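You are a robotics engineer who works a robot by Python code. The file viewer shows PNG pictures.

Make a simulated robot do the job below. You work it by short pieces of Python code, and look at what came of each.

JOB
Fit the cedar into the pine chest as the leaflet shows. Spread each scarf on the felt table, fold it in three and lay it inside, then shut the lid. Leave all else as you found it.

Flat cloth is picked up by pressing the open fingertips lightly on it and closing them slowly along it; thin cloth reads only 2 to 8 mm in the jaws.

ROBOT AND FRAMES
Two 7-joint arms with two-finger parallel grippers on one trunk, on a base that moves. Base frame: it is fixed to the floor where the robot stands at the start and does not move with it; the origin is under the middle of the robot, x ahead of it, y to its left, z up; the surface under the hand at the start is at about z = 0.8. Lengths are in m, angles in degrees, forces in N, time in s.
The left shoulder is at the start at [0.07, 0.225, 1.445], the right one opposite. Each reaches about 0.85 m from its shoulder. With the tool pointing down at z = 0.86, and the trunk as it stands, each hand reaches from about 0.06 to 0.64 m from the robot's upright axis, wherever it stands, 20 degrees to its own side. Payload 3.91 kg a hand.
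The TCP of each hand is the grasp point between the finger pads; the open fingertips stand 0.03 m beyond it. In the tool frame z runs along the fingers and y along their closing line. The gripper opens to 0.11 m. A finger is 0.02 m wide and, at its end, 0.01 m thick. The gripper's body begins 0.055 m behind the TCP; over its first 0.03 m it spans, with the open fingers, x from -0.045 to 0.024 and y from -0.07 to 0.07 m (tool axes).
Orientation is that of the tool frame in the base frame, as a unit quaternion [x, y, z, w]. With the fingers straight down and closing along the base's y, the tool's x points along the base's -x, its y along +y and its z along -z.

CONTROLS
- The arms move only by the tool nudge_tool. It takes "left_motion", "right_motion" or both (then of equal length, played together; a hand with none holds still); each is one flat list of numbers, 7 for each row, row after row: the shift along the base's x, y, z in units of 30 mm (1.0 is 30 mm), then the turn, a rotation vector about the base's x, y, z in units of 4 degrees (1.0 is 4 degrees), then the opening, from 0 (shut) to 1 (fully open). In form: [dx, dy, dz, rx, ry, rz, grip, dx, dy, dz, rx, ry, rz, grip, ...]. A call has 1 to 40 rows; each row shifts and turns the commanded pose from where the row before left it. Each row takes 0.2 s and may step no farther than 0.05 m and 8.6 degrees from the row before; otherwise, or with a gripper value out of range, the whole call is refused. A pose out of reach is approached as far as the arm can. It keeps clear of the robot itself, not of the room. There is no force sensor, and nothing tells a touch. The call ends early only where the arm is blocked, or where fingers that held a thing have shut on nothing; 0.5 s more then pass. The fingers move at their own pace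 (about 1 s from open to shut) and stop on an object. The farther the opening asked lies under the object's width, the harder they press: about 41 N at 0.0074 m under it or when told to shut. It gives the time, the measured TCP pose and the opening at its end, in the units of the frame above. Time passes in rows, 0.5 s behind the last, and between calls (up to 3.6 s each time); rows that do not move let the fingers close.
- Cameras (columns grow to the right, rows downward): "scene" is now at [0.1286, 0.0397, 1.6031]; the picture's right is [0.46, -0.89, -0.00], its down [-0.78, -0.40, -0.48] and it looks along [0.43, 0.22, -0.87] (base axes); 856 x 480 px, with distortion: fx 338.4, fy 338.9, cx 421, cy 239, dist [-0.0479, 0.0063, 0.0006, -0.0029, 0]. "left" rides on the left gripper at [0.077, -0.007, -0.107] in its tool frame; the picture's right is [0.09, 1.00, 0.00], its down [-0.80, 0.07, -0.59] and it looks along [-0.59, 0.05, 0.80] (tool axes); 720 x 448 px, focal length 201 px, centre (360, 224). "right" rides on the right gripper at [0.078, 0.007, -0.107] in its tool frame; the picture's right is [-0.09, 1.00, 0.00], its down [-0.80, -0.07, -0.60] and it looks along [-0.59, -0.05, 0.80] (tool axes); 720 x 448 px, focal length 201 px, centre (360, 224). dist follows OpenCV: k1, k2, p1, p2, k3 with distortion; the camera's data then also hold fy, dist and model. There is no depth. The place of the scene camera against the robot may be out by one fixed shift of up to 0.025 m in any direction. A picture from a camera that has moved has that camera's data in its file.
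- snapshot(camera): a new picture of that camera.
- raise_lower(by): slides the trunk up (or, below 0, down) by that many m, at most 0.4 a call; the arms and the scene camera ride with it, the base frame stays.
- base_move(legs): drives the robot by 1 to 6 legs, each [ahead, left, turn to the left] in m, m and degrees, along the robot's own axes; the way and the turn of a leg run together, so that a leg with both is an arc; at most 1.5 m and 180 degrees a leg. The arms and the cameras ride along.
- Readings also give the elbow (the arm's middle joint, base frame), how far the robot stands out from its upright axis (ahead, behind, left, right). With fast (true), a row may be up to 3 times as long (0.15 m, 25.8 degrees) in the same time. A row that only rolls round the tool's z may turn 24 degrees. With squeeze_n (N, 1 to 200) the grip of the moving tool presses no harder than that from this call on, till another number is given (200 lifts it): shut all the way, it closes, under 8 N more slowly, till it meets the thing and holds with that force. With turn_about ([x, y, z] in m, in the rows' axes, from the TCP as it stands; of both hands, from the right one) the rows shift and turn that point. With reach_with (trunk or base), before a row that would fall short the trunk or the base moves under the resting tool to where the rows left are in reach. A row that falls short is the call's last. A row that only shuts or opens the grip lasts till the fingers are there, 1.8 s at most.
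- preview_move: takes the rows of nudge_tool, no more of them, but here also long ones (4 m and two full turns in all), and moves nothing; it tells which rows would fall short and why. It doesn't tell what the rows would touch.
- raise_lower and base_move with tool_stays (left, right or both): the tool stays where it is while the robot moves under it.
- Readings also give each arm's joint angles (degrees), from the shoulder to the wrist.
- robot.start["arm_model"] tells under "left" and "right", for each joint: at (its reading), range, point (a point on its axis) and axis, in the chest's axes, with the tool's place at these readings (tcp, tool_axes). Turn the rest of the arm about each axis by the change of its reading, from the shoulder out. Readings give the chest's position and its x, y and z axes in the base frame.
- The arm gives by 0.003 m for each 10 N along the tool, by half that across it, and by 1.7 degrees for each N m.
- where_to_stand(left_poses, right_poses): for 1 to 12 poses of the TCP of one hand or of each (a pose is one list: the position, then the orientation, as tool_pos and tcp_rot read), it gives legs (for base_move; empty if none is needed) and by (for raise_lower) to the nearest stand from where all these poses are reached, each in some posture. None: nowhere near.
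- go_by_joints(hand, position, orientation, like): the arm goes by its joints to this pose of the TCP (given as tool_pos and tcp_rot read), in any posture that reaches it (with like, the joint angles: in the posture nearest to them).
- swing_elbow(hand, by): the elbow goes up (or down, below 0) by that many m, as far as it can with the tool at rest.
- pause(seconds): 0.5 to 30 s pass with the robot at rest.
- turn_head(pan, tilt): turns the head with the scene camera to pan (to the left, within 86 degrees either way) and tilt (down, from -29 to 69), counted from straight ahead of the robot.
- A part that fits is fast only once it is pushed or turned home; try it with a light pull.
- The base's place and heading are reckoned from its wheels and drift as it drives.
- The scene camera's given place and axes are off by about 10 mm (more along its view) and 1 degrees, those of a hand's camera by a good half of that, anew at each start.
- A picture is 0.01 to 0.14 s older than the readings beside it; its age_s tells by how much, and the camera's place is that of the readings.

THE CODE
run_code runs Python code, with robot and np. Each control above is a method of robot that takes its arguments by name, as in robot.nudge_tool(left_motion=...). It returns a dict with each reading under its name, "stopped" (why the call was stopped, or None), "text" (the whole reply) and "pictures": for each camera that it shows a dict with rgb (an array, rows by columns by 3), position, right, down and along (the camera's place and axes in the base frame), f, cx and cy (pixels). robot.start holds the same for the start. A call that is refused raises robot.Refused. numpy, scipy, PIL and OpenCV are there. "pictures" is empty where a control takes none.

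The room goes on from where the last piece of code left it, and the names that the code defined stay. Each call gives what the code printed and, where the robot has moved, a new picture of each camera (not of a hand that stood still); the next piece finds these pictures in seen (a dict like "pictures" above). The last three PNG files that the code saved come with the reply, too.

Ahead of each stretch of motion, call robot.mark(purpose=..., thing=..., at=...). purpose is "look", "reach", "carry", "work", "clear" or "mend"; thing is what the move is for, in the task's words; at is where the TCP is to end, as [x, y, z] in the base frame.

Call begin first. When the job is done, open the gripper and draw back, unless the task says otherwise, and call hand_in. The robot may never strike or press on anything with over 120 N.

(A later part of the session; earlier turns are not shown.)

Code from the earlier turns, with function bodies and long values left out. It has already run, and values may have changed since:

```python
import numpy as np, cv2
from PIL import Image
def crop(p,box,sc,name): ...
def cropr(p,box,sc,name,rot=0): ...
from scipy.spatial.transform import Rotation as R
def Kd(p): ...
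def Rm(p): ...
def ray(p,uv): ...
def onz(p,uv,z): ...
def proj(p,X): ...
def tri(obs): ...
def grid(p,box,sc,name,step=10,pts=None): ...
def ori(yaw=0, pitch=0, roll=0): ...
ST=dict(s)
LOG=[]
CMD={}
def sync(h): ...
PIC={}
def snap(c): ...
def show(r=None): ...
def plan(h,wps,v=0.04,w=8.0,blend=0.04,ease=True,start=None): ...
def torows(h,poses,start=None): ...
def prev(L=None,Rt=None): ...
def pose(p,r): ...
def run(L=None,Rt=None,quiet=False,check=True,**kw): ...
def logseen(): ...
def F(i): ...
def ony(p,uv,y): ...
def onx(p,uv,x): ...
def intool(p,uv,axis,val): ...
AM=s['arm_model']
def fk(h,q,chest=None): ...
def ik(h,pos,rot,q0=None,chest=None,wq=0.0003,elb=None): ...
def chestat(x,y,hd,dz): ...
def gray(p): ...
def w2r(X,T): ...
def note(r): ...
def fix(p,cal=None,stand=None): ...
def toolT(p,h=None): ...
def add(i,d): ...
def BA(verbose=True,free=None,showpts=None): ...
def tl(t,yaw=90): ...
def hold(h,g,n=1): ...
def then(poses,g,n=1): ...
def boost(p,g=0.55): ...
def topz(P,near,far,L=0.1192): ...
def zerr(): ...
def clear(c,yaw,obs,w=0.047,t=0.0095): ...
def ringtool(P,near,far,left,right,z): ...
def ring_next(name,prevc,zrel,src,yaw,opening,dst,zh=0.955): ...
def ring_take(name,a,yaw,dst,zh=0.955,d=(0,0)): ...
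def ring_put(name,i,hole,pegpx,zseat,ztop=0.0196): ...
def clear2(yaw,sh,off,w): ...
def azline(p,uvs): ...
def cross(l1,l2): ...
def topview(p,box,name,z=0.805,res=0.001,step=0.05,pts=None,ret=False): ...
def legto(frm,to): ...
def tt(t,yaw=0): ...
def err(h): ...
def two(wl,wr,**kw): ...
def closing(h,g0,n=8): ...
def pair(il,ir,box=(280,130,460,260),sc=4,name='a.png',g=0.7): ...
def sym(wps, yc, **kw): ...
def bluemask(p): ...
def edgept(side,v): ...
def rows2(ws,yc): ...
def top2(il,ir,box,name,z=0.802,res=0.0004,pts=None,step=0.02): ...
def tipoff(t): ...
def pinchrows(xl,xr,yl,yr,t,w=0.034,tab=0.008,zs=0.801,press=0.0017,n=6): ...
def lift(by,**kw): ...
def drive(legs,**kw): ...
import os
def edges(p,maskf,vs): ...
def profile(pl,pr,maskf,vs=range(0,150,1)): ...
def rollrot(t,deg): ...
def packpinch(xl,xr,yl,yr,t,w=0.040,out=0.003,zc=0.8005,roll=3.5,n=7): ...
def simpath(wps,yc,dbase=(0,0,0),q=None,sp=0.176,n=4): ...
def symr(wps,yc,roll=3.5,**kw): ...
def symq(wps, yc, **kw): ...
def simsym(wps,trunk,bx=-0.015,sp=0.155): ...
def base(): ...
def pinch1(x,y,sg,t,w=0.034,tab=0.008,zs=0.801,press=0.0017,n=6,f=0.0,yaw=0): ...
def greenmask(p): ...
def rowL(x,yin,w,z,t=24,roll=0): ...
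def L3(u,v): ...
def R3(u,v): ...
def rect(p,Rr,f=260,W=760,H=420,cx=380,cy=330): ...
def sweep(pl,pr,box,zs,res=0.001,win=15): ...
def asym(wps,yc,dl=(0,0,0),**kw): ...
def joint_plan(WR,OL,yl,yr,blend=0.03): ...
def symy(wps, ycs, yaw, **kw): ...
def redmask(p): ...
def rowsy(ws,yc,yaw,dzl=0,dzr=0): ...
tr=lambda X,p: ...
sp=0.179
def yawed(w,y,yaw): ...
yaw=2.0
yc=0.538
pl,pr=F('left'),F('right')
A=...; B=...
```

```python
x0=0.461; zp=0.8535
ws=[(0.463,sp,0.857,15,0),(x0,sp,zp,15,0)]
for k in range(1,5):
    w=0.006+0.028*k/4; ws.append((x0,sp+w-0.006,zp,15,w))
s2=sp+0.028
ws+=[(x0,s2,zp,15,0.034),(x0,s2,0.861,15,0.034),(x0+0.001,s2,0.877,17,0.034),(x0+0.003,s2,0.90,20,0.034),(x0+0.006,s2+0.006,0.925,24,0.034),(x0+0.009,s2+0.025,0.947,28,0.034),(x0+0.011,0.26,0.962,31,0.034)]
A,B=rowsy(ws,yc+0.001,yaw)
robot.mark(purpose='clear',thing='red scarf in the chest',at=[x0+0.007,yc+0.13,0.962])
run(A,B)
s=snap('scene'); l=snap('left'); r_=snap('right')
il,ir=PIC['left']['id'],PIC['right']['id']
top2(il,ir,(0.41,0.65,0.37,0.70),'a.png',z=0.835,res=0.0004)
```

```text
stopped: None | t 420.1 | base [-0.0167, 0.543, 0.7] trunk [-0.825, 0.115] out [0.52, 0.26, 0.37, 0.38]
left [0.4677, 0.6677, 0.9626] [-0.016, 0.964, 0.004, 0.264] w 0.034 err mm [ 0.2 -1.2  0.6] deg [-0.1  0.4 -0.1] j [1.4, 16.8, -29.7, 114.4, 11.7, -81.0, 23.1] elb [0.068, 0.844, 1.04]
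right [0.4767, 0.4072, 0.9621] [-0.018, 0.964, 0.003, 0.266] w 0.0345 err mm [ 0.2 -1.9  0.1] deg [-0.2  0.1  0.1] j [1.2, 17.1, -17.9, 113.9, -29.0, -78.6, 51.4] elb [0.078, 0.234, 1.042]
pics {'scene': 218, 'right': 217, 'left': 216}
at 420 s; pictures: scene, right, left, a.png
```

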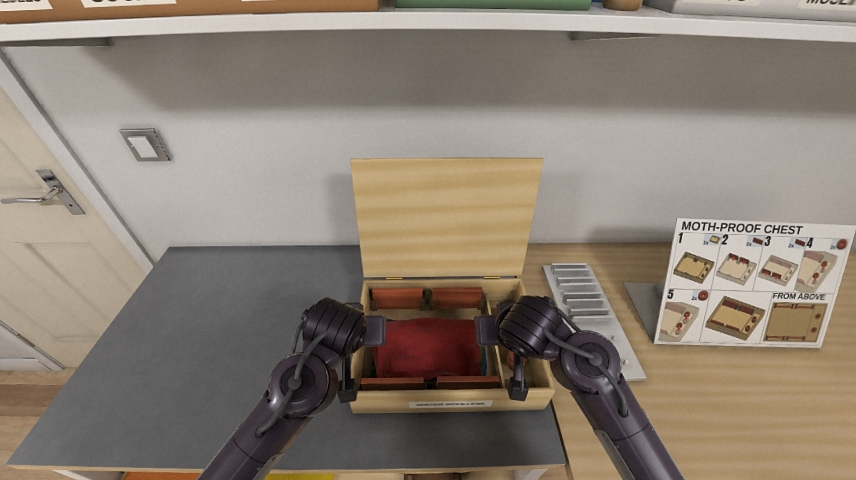

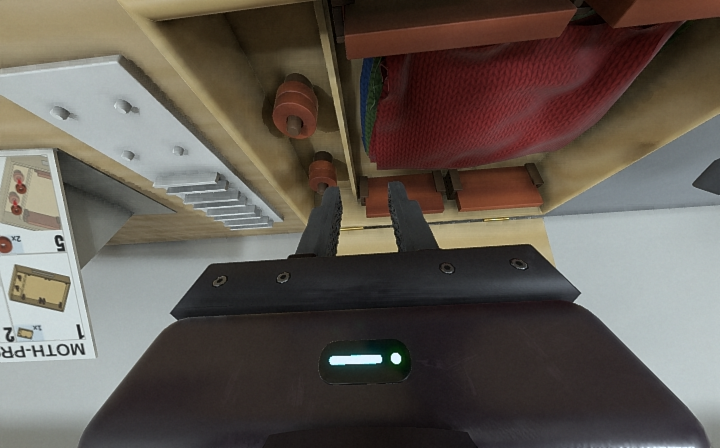

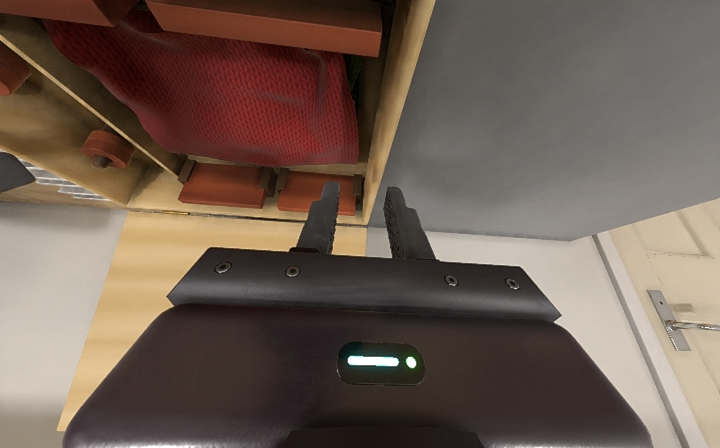

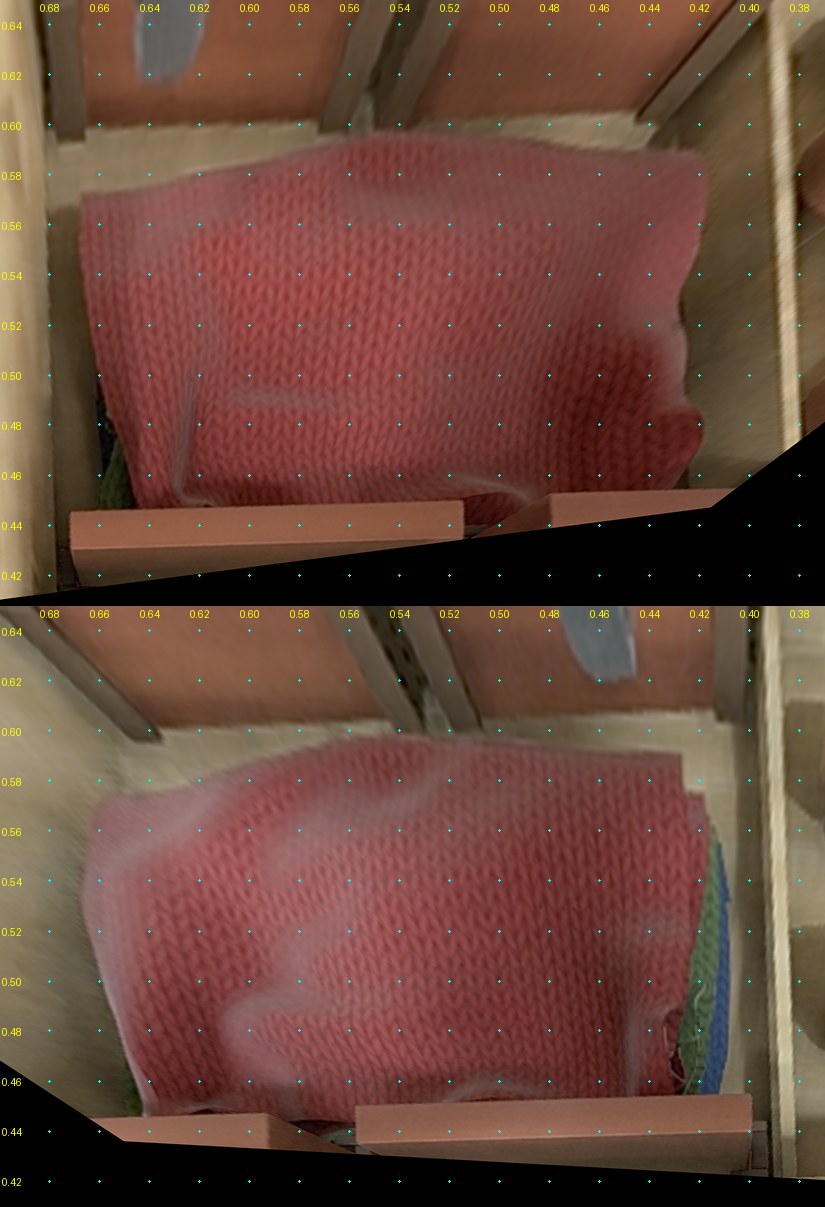

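```python
ims=[snap('scene')['rgb'].astype(float) for k in range(3)]
p=dict(F('scene')); p['rgb']=np.mean(ims,0).astype(np.uint8)
topview(boost(p,0.6),(0.41,0.65,0.37,0.70),'b.png',z=0.835,res=0.0004,step=0.02)
pl,pr=F(il),F(ir)
Image.fromarray(np.vstack([cv2.resize(np.ascontiguousarray(boost(pl,0.5)['rgb'][0:190,30:400]),None,fx=3.6,fy=3.6,interpolation=cv2.INTER_CUBIC),cv2.resize(np.ascontiguousarray(boost(pr,0.5)['rgb'][0:190,330:700]),None,fx=3.6,fy=3.6,interpolation=cv2.INTER_CUBIC)])).save('lr.png')
print(pl['position'],pr['position'],p['position'])
```

```text
[0.354  0.6558 1.0146] [0.3626 0.4074 1.0161] [0.1259 0.5441 1.5079]
at 420 s; pictures: b.png, lr.png
```

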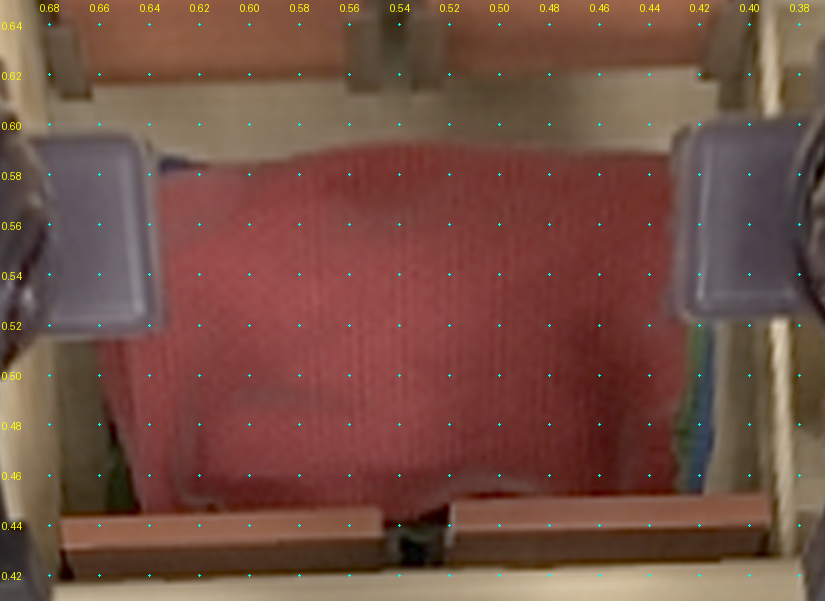

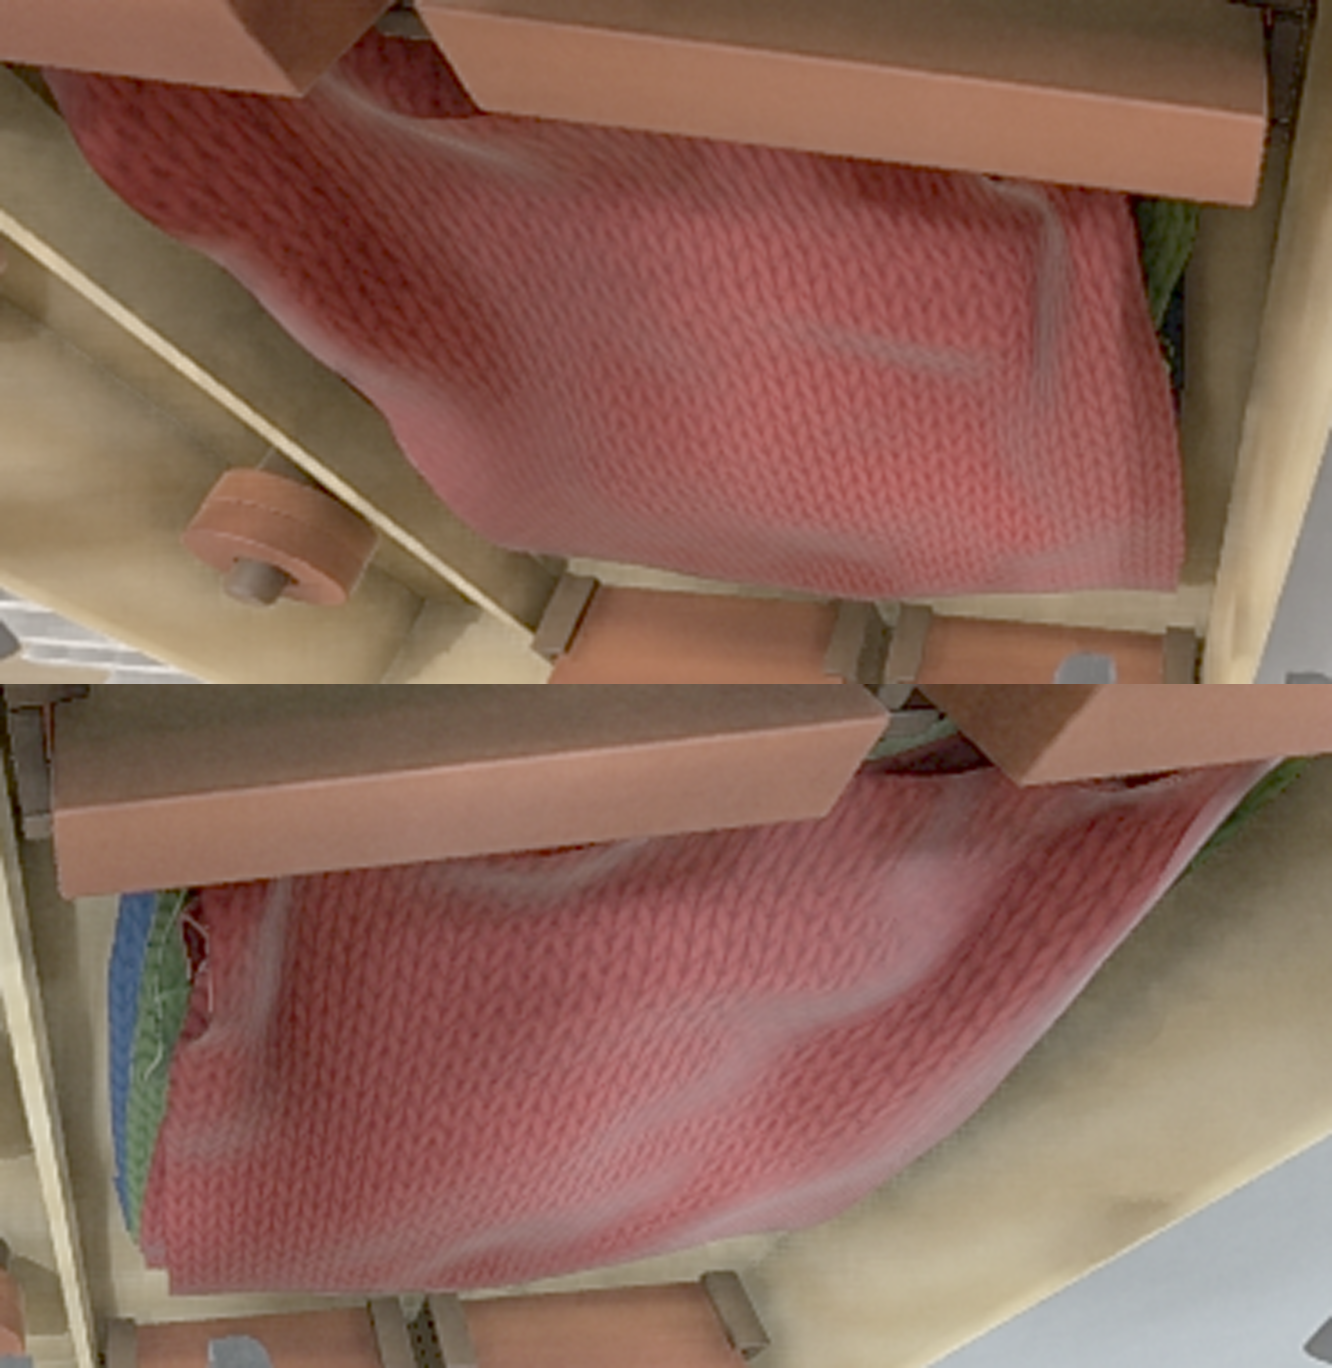

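```python
for q in LOG[210:]: print(q['id'],q['cam'],q['stand'],np.round(q['position'],3))
```

```text
210 left 8 [0.413 1.235 1.106]
211 right 8 [0.414 1.069 1.108]
212 scene 9 [0.147 0.542 1.52 ]
213 left 9 [0.413 0.621 1.106]
214 right 9 [0.415 0.455 1.108]
215 scene 9 [0.148 0.542 1.52 ]
216 left 9 [0.448 0.617 1.038]
217 right 9 [0.453 0.45  1.039]
218 scene 9 [0.146 0.542 1.521]
219 scene 9 [0.147 0.542 1.521]
220 left 9 [0.348 0.657 1.015]
221 right 9 [0.356 0.41  1.014]
222 scene 9 [0.147 0.542 1.521]
223 scene 9 [0.147 0.542 1.521]
224 scene 9 [0.147 0.542 1.521]
at 420 s; pictures: none, as the robot has not moved
```

```python
def tiles(items,name,sc=9,half=20,cols=4):
    from PIL import ImageDraw
    T=[]
    for i,(u,v) in items:
        p=boost(F(i),0.7); u=int(u);v=int(v); box=(u-half,v-half,u+half,v+half)
        grid(p,box,sc,'_t.png',5 if sc>=9 else 10); im=Image.open('_t.png').copy(); ImageDraw.Draw(im).text((im.width-40,im.height-14),str(i),fill=(255,0,0)); T.append(im)
    w,h=T[0].size; rows=(len(T)+cols-1)//cols; I=Image.new('RGB',(w*cols,h*rows))
    for k,t in enumerate(T): I.paste(t,((k%cols)*w,(k//cols)*h))
    I.save(name); os.remove('_t.png')
tiles([(213,(397,258)),(213,(132,249)),(214,(282,262)),(214,(541,250)),(213,(424,62)),(214,(250,77)),(213,(368,50)),(214,(300,66)),(222,(351,158)),(222,(543,158)),(222,(363,277)),(222,(521,277))],'a.png',sc=10)
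tiles([(220,(366,228)),(220,(172,213)),(221,(350,228)),(221,(497,218)),(221,(96,8)),(221,(125,20)),(222,(347,398)),(222,(555,395))],'b.png',sc=10)
```

```text
at 420 s; pictures: a.png, b.png
```

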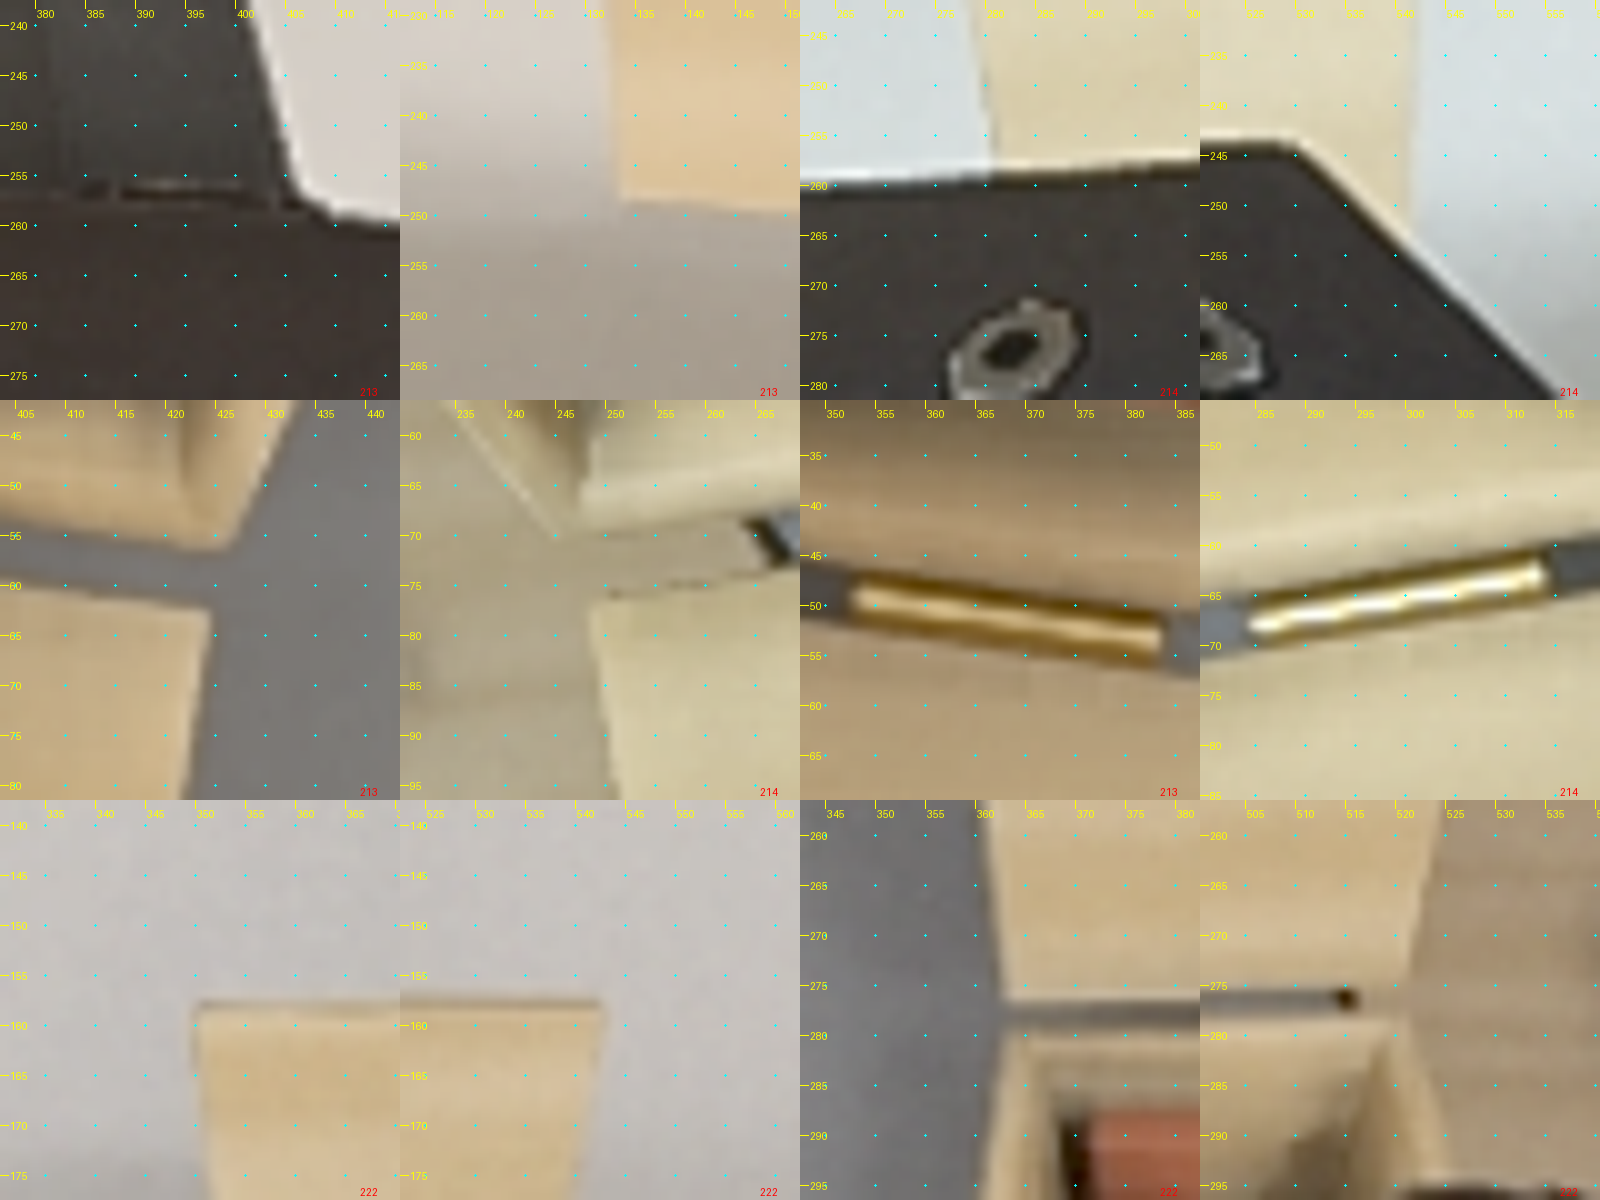

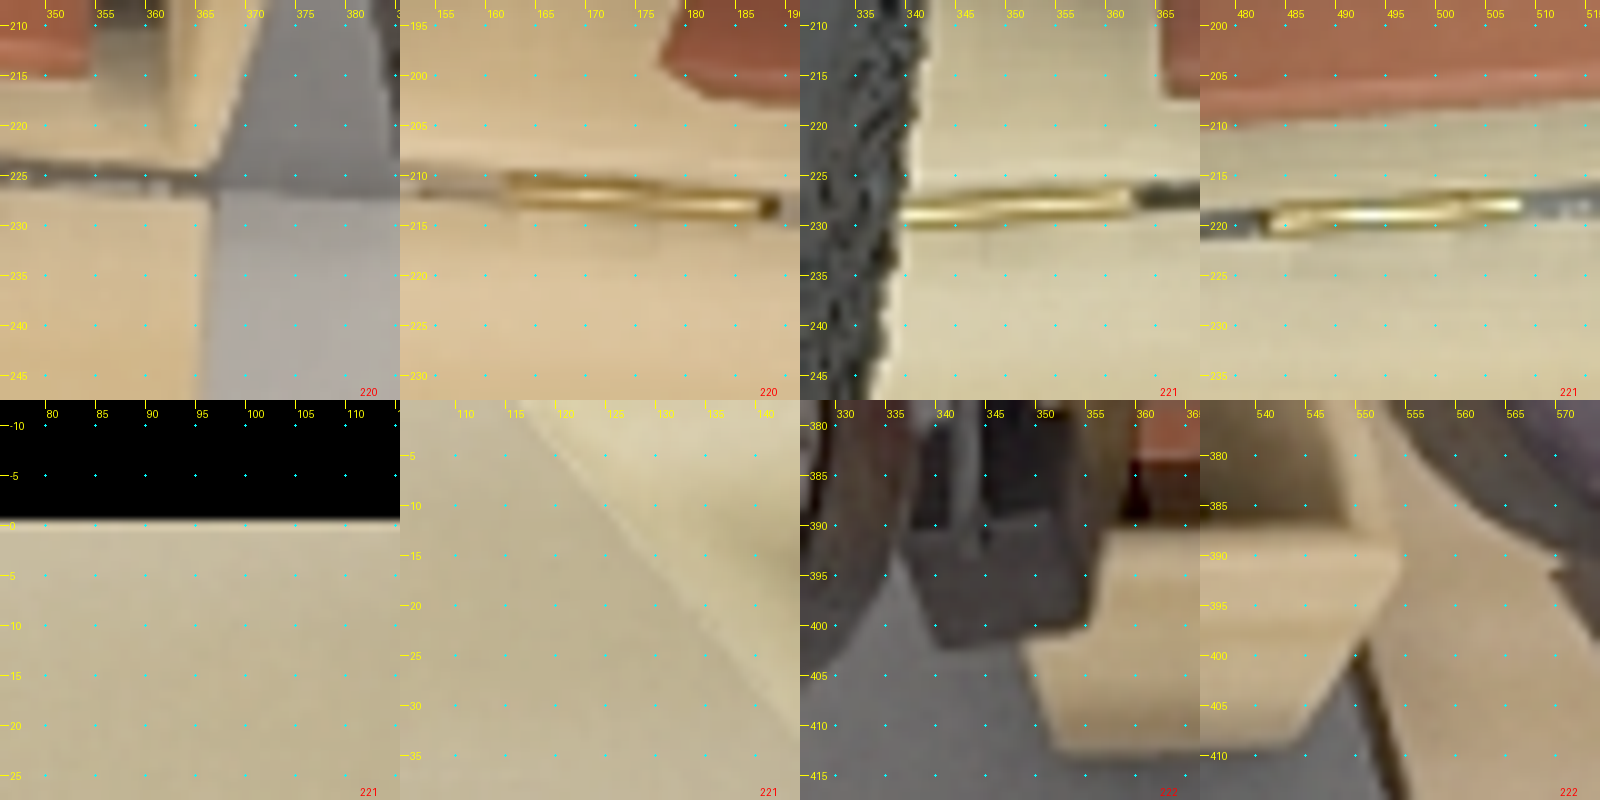

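```python
p=snap('scene'); print(p['id'])
grid(F('scene'),(280,100,640,480),3,'a.png',20)
Image.fromarray(F(213)['rgb']).resize((1440,896),Image.BICUBIC).save('b.png')
Image.fromarray(F(214)['rgb']).resize((1440,896),Image.BICUBIC).save('c.png')
print('TR',tri([(F(213),(132.5,248.5)),(F(222),(542,158.3))]))
print('BL',tri([(F(213),(424.5,62.3)),(F(220),(366.5,227.3)),(F(222),(362.8,276.8))]))
print('BR',tri([(F(214),(248.5,76.8)),(F(222),(520.5,275.3))]))
print('hl1',tri([(F(213),(351.7,49.3)),(F(221),(483.5,219.7))]))
print('hl2',tri([(F(213),(382.7,53.3)),(F(221),(508.7,217.7))]))
print('hr1',tri([(F(214),(284.3,68)),(F(220),(161.7,211.3))]))
print('hr2',tri([(F(214),(314.3,62.7)),(F(220),(187.5,213)),(F(221),(362.7,227.3))]))
for i in (213,214,220,221,222): print(i,np.round(F(i)['position'],3),np.round(F(i)['along'],2))
```

```text
225
TR (array([0.7347, 0.3154, 1.1771]), [0.0007180157028766528, 0.0007180157028766516])
BL (array([0.6733, 0.6988, 0.8851]), [0.0008374241953563585, 0.0008945314038848345, 0.0009972151823118857])
BR (array([0.6711, 0.3181, 0.9005]), [0.0001115954071213404, 0.00011159540712140509])
hl1 (array([0.6726, 0.6031, 0.8857]), [0.0003987792006822072, 0.0003987792006824141])
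hl2 (array([0.6708, 0.6428, 0.8853]), [0.0005844286231517075, 0.0005844286231515845])
hr1 (array([0.6851, 0.361 , 0.8825]), [0.0007708275696874148, 0.0007708275696874933])
hr2 (array([0.6815, 0.4033, 0.8838]), [0.0009566530759700234, 0.0013060518270150835, 0.00039339116096532857])
213 [0.418 0.62  1.108] [ 1.    0.07 -0.01]
214 [0.42  0.452 1.113] [ 1.   -0.04 -0.02]
220 [0.354 0.656 1.015] [ 0.92  0.09 -0.39]
221 [0.363 0.407 1.016] [ 0.92 -0.02 -0.4 ]
222 [0.126 0.544 1.508] [ 0.74  0.02 -0.67]
at 420 s; pictures: a.png, b.png, c.png
```

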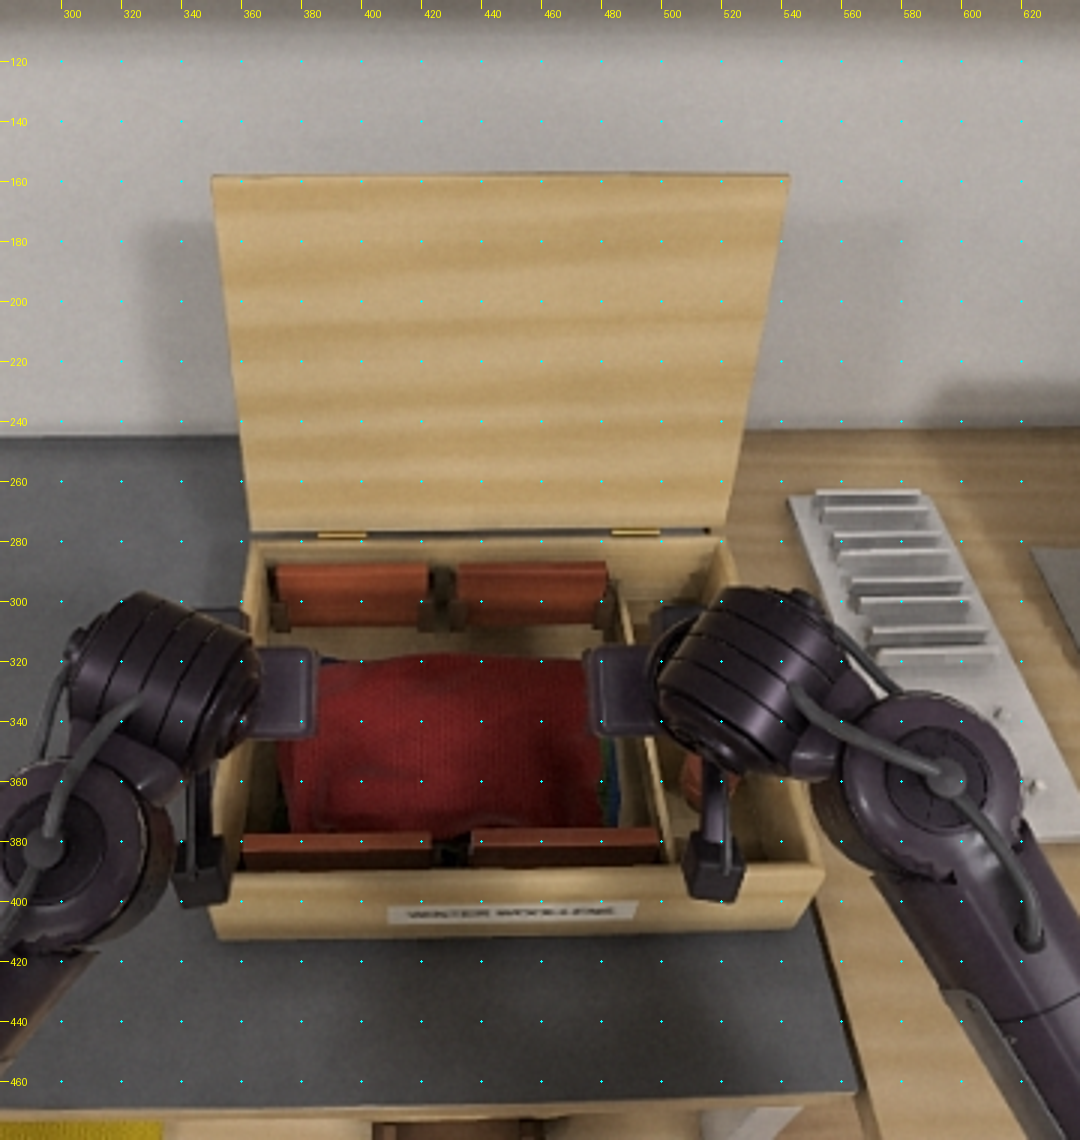

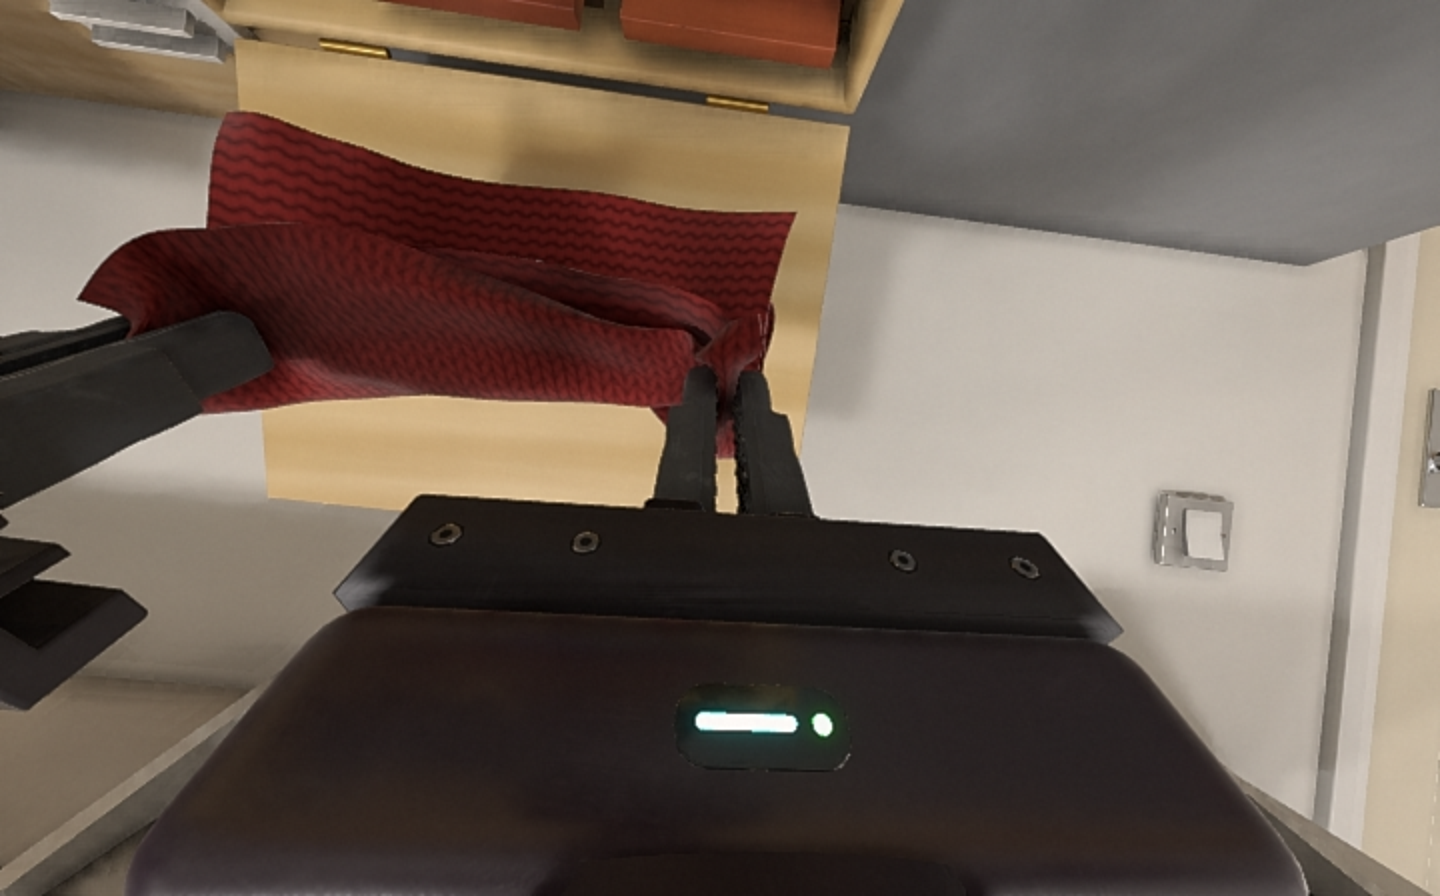

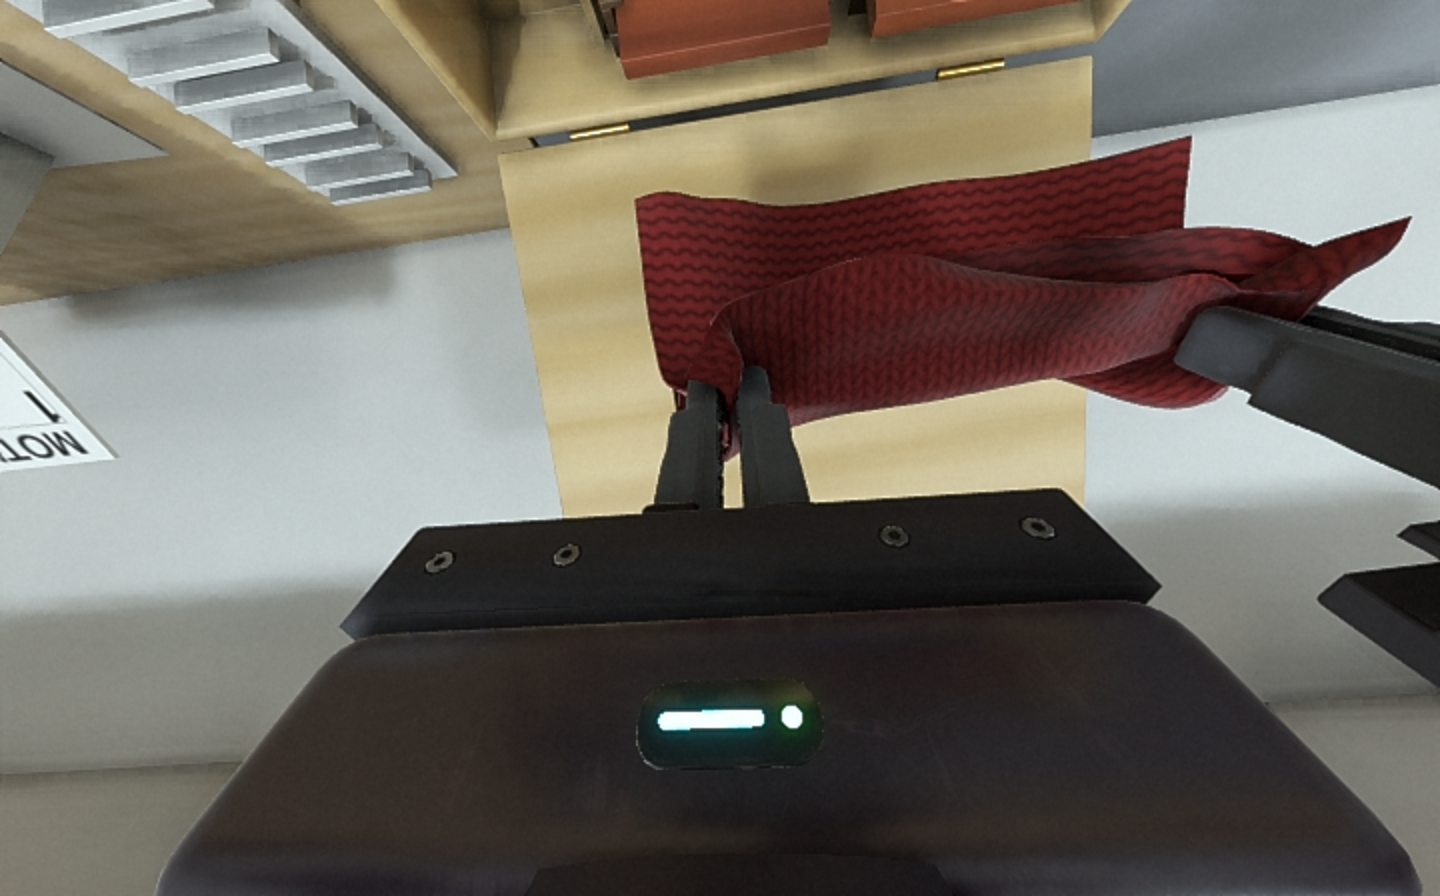

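```python
YAW=2.0
LID=dict(H=np.array([0.680,0.41,0.885]),L=0.296,t=0.009)
def lidrot(tau,side=-1): return tt(tau,YAW)*R.from_euler('z',90*side,degrees=True)
def lidpose(th,tau,w,a_up=None,a_lo=None,gap=None,side=-1,back=0):
    """pose with the lid's edge between the jaws; centred in the play unless gap (at the upper finger) is given"""
    ex=np.array([np.cos(np.radians(YAW)),np.sin(np.radians(YAW)),0]); ez=np.array([0,0,1.])
    T=np.radians(th); u=-np.cos(T)*ex+np.sin(T)*ez; n=np.sin(T)*ex+np.cos(T)*ez
    ph=np.radians(tau-(90-th)); t=LID['t']
    au=a_up if a_up is not None else a_lo-w*np.sin(ph); al=au+w*np.sin(ph)
    bu_min=t+max(0,au*np.tan(ph)); bl_max=min(0,al*np.tan(ph)); play=bl_max+w*np.cos(ph)-bu_min
    bu=bu_min+(play/2 if gap is None else gap)
    E=LID['H']+LID['L']*u; Pu=E-au*u+bu*n
    ta=np.radians(tau); z=np.sin(ta)*ex-np.cos(ta)*ez; e=np.cos(ta)*ex+np.sin(ta)*ez
    return Pu-(0.03+back)*z-w/2*e,lidrot(tau,side),w/0.11,play,au,al
print(tt(50,2).as_matrix().round(3)); print(lidrot(50).as_matrix().round(3))
def prof(th):
    tau=np.interp(th,[0,20,45,70,100],[55,57,56,52,46]); 
    w=np.interp(th,[0,20,35,50,70,85,100],[0.027,0.024,0.022,0.024,0.032,0.043,0.060])
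    ph=tau-(90-th)
    a=np.interp(th,[0,8,20,60,100],[0.008,0.010,0.015,0.016,0.012])
    return (tau,w,dict(a_up=a) if ph>0 else dict(a_lo=a))
for dz in (0,0.115):
  for side in(-1,1):
    ch=(np.array(ST['chest position'])+[0,0,dz],np.array(ST['chest axes']).T); q=np.array(ST['right_joint angles'],float); q[6]+=90*side
    print('dz',dz,'side',side)
    for th in (100,85,70,55,40,25,10,0):
        tau,w,k=prof(th); p,r,g,play,au,al=lidpose(th,tau,w,side=side,**k)
        q,e,ae,pts=ik('right',p,r,q,ch)
        print(th,p.round(3),'play',round(play,4),'a',round(au,3),round(al,3),q.round(0),round(e,4),'elb',pts[3].round(2),'wr',pts[5].round(3))
print(np.array(AM['right']['range']))
```

```text
[[-0.642 -0.035  0.766]
 [-0.022  0.999  0.027]
 [-0.766 -0.    -0.643]]
[[ 0.035 -0.642  0.766]
 [-0.999 -0.022  0.027]
 [ 0.    -0.766 -0.643]]
dz 0 side -1
100 [0.717 0.411 1.159] play 0.0068 a 0.012 0.062 [ 47.   7. -16.  77. -28. -74. -48.] 0.0 elb [0.28 0.29 1.14] wr [0.58  0.407 1.291]
85 [0.645 0.409 1.172] play 0.0089 a 0.014 0.043 [ 35.   7. -12.  98. -31. -81. -47.] 0.0 elb [0.24 0.29 1.1 ] wr [0.502 0.404 1.297]
70 [0.572 0.406 1.163] play 0.0088 a 0.015 0.032 [ 22.  11. -13. 116. -31. -83. -44.] 0.0 elb [0.18 0.26 1.06] wr [0.422 0.401 1.28 ]
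55 [0.503 0.404 1.133] play 0.0099 a 0.016 0.025 [ 11.  27. -20. 130. -25. -78. -34.] 0.0 elb [0.12 0.19 1.07] wr [0.349 0.398 1.243]
40 [0.445 0.402 1.085] play 0.0119 a 0.016 0.018 [ 30.  61. -63. 137.   7. -72. -20.] 0.0 elb [0.15 0.06 1.19] wr [0.287 0.396 1.191]
25 [0.403 0.4   1.023] play 0.0119 a 0.018 0.015 [ 20.  51. -81. 133.  68. -58. -72.] 0.0 elb [0.13 0.09 1.14] wr [0.245 0.395 1.127]
10 [0.38  0.4   0.952] play 0.0095 a 0.021 0.011 [ 16.  50. -85. 125.  66. -49. -65.] 0.0 elb [0.11 0.1  1.13] wr [0.223 0.394 1.059]
0 [0.375 0.399 0.904] play 0.0075 a 0.023 0.008 [ 14.  48. -86. 117.  62. -45. -57.] 0.0 elb [0.11 0.11 1.12] wr [0.22  0.394 1.013]
dz 0 side 1
100 [0.717 0.411 1.159] play 0.0068 a 0.012 0.062 [ 47.   7. -16.  77. -28. -74. 132.] 0.0 elb [0.28 0.29 1.14] wr [0.58  0.407 1.291]
85 [0.645 0.409 1.172] play 0.0089 a 0.014 0.043 [ 35.   7. -12.  98. -31. -81. 133.] 0.0 elb [0.24 0.29 1.1 ] wr [0.502 0.404 1.297]
70 [0.572 0.406 1.163] play 0.0088 a 0.015 0.032 [ 22.  11. -13. 116. -31. -83. 136.] 0.0 elb [0.18 0.26 1.06] wr [0.422 0.401 1.28 ]
55 [0.503 0.404 1.133] play 0.0099 a 0.016 0.025 [ 11.  27. -20. 130. -25. -78. 146.] 0.0 elb [0.12 0.19 1.07] wr [0.349 0.398 1.243]
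40 [0.445 0.402 1.085] play 0.0119 a 0.016 0.018 [ 31.  61. -64. 137.   7. -72. 160.] 0.0 elb [0.15 0.06 1.19] wr [0.287 0.396 1.191]
25 [0.403 0.4   1.023] play 0.0119 a 0.018 0.015 [ 21.  51. -81. 133.  68. -58. 108.] 0.0 elb [0.13 0.09 1.14] wr [0.245 0.395 1.127]
10 [0.38  0.4   0.952] play 0.0095 a 0.021 0.011 [ 16.  50. -86. 125.  66. -49. 115.] 0.0 elb [0.11 0.1  1.13] wr [0.223 0.394 1.059]
0 [0.375 0.399 0.904] play 0.0075 a 0.023 0.008 [ 14.  48. -87. 117.  62. -46. 123.] 0.0 elb [0.11 0.11 1.12] wr [0.22  0.394 1.013]
dz 0.115 side -1
100 [0.717 0.411 1.159] play 0.0068 a 0.012 0.062 [ 40.  12. -26.  72. -17. -59. -48.] 0.0 elb [0.26 0.27 1.23] wr [0.58  0.407 1.291]
85 [0.645 0.409 1.172] play 0.0089 a 0.014 0.043 [ 28.  18. -26.  94. -16. -65. -45.] 0.0 elb [0.2  0.23 1.2 ] wr [0.502 0.404 1.297]
70 [0.572 0.406 1.163] play 0.0088 a 0.015 0.032 [ 17.  29. -32. 110.  -7. -65. -42.] 0.0 elb [0.15 0.18 1.19] wr [0.422 0.401 1.28 ]
55 [0.503 0.404 1.133] play 0.0099 a 0.016 0.025 [ 13.  43. -48. 120.  17. -62. -46.] 0.0 elb [0.12 0.12 1.22] wr [0.349 0.398 1.243]
40 [0.445 0.402 1.085] play 0.0119 a 0.016 0.018 [  6.  45. -60. 121.  44. -52. -61.] 0.0 elb [0.09 0.12 1.22] wr [0.287 0.396 1.191]
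25 [0.403 0.4   1.023] play 0.0119 a 0.018 0.015 [  1.  44. -65. 115.  51. -40. -62.] 0.0 elb [0.07 0.12 1.22] wr [0.245 0.395 1.127]
10 [0.38  0.4   0.952] play 0.0095 a 0.021 0.011 [ -2.  40. -68. 103.  51. -32. -57.] 0.0 elb [0.06 0.14 1.2 ] wr [0.223 0.394 1.059]
0 [0.375 0.399 0.904] play 0.0075 a 0.023 0.008 [ -2.  36. -69.  93.  48. -28. -52.] 0.0 elb [0.05 0.16 1.19] wr [0.22  0.394 1.013]
dz 0.115 side 1
100 [0.717 0.411 1.159] play 0.0068 a 0.012 0.062 [ 40.  12. -26.  72. -17. -59. 132.] 0.0 elb [0.26 0.27 1.23] wr [0.58  0.407 1.291]
85 [0.645 0.409 1.172] play 0.0089 a 0.014 0.043 [ 28.  18. -26.  94. -16. -65. 135.] 0.0 elb [0.2  0.23 1.2 ] wr [0.502 0.404 1.297]
70 [0.572 0.406 1.163] play 0.0088 a 0.015 0.032 [ 17.  29. -32. 110.  -7. -65. 138.] 0.0 elb [0.15 0.18 1.19] wr [0.422 0.401 1.28 ]
55 [0.503 0.404 1.133] play 0.0099 a 0.016 0.025 [ 13.  43. -48. 120.  17. -62. 134.] 0.0 elb [0.12 0.12 1.22] wr [0.349 0.398 1.243]
40 [0.445 0.402 1.085] play 0.0119 a 0.016 0.018 [  6.  45. -60. 121.  44. -52. 119.] 0.0 elb [0.09 0.12 1.22] wr [0.287 0.396 1.191]
25 [0.403 0.4   1.023] play 0.0119 a 0.018 0.015 [  1.  44. -66. 115.  51. -40. 118.] 0.0 elb [0.07 0.12 1.22] wr [0.245 0.395 1.127]
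10 [0.38  0.4   0.952] play 0.0095 a 0.021 0.011 [ -2.  40. -68. 103.  51. -32. 123.] 0.0 elb [0.06 0.14 1.2 ] wr [0.223 0.394 1.059]
0 [0.375 0.399 0.904] play 0.0075 a 0.023 0.008 [ -2.  36. -69.  93.  48. -28. 128.] 0.0 elb [0.05 0.16 1.19] wr [0.22  0.394 1.013]
[[ -66.  170.]
 [ -23.  147.]
 [-147.  147.]
 [   2.  144.]
 [ -84.   84.]
 [-115.  115.]
 [-172.  172.]]
at 420 s; pictures: none, as the robot has not moved
```

```python
def prof(th):
    tau=np.interp(th,[0,20,45,70,100],[58,58,56,51,44])
    w=np.interp(th,[0,20,35,50,70,85,100],[0.026,0.024,0.022,0.024,0.031,0.042,0.060])
    ph=tau-(90-th)
    a=np.interp(th,[0,8,20,60,100],[0.008,0.010,0.015,0.016,0.013])
    return (tau,w,dict(a_up=a) if ph>0 else dict(a_lo=a))
tau,w,k=prof(100); pp,rr,gg,play,au,al=lidpose(100,tau,w,back=0.055,**k); print(pp,play)
robot.mark(purpose='reach',thing='the lid',at=[float(x) for x in pp])
lift(0.112)
A,B=two([(np.array([0.36,0.86,1.06]),tt(28,8),1.0)],[(np.array([0.60,0.409,1.195]),None,None),(pp,None,None)])
n=13
A=plan('left',[(np.array([0.36,0.86,1.06]),tt(28,8),1.0)],v=0.02)
sl=R.from_rotvec((rr*CMD['right'][1].inv()).as_rotvec()*0.72)*CMD['right'][1]
B=plan('right',[(np.array([0.605,0.409,1.19]),sl,0.48),(pp,rr,gg)],v=0.03,w=7.5)
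print(len(A),len(B)); print(prev(A,B))
q=np.array(ST['right_joint angles'],float)
for p_,r_,g_ in B[::2]+B[-1:]:
    q,e,ae,pts=ik('right',p_,r_,q); print(p_.round(3),q.round(0),pts[5].round(3))
```

```text
[0.6791 0.41   1.1986] 0.00837415017142313
stopped: None | t 422.0 | base [-0.0167, 0.543, 0.7] trunk [-0.937, 0.003] out [0.52, 0.26, 0.38, 0.38]
left [0.4672, 0.6673, 1.0731] [-0.016, 0.963, 0.004, 0.268] w 0.034 err mm [0. 0. 0.] deg [0. 0. 0.] j [1.2, 17.2, -30.4, 114.3, 13.7, -80.2, 21.9] elb [0.067, 0.845, 1.153]
right [0.4769, 0.4067, 1.0741] [-0.018, 0.964, 0.003, 0.266] w 0.0345 err mm [0. 0. 0.] deg [0. 0. 0.] j [1.2, 17.1, -17.9, 113.8, -28.9, -78.6, 51.3] elb [0.078, 0.234, 1.154]
pics {'scene': 225, 'right': 221, 'left': 220}
13 14
every row is in reach
[0.484 0.407 1.08 ] [  3.  16. -18. 113. -31. -79.  49.] [0.385 0.405 1.243]
[0.511 0.407 1.105] [  9.  15. -17. 110. -37. -81.  41.] [0.407 0.41  1.264]
[0.538 0.408 1.13 ] [ 16.  14. -17. 107. -44. -82.  32.] [0.429 0.412 1.285]
[0.566 0.408 1.155] [ 22.  14. -17. 103. -50. -81.  24.] [0.45  0.414 1.305]
[0.594 0.409 1.178] [ 29.  15. -19.  98. -55. -79.  16.] [0.473 0.413 1.324]
[0.629 0.409 1.192] [ 38.  19. -24.  91. -55. -72.   7.] [0.502 0.41  1.334]
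[0.669 0.41  1.197] [ 46.  22. -33.  83. -50. -63.  -6.] [0.538 0.407 1.335]
[0.679 0.41  1.199] [ 48.  22. -35.  81. -49. -61. -10.] [0.547 0.405 1.335]
at 422 s; pictures: scene, right, left
```

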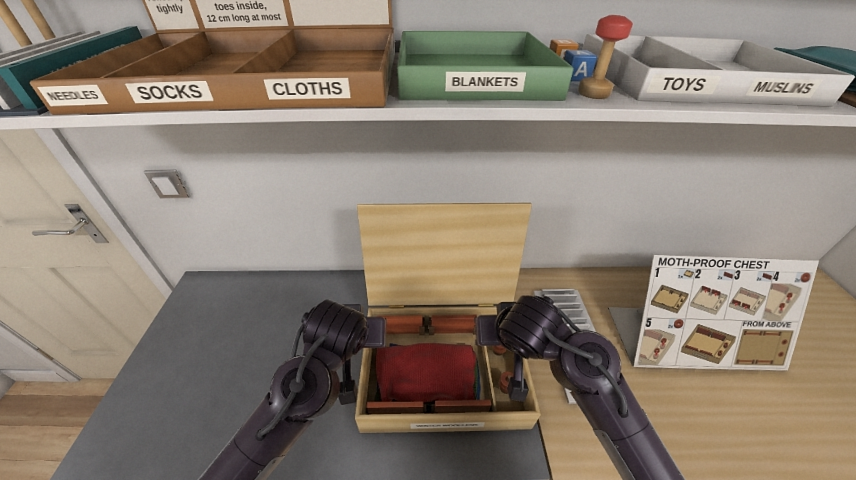

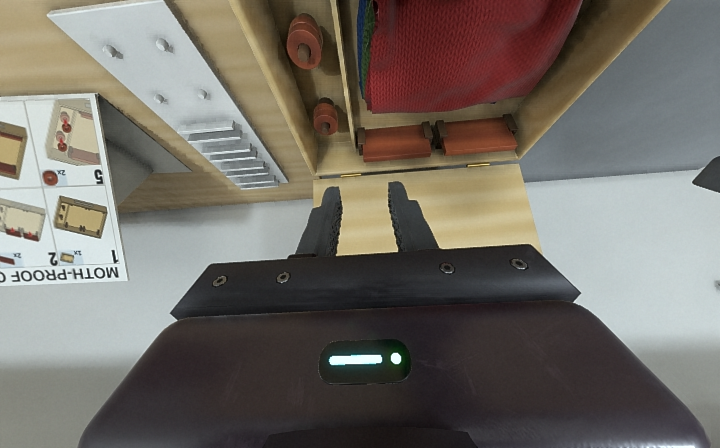

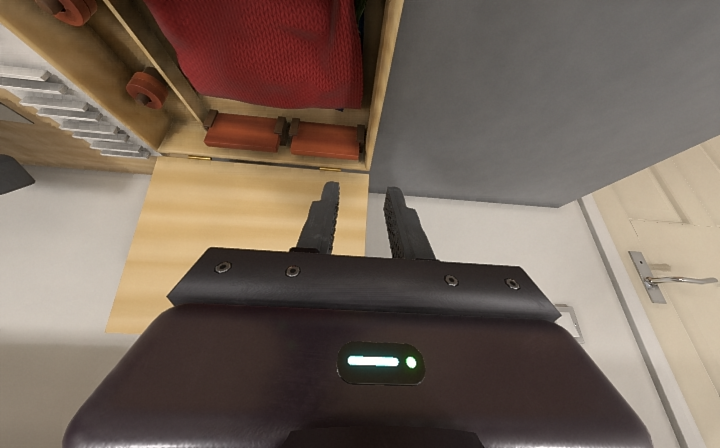

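```python
print({c:p['id'] for c,p in PIC.items()})
s1=F(225); s2=F('scene'); print(s1['position'],s2['position'])
Image.fromarray(s1['rgb']).save('a.png')
tiles([(PIC['scene']['id'],(531,203)),(PIC['scene']['id'],(358,204)),(PIC['left']['id'],(106,331)),(PIC['scene']['id'],(480,120)),(PIC['scene']['id'],(540,413)),(PIC['scene']['id'],(356,415)),(PIC['right']['id'],(315,177)),(PIC['left']['id'],(368,171))],'b.png')
print(proj(s1,[[0.60,0.41,1.41],[0.60,0.41,1.43]]),proj(s2,[[0.60,0.41,1.41],[0.60,0.41,1.43]]))
```

```text
{'scene': 225, 'right': 221, 'left': 220}
[0.1259 0.5441 1.5079] [0.1259 0.5441 1.5079]
[[535.9042  44.3209]
 [539.2472  26.3295]] [[535.9042  44.3209]
 [539.2472  26.3295]]
at 422 s; pictures: a.png, b.png
```

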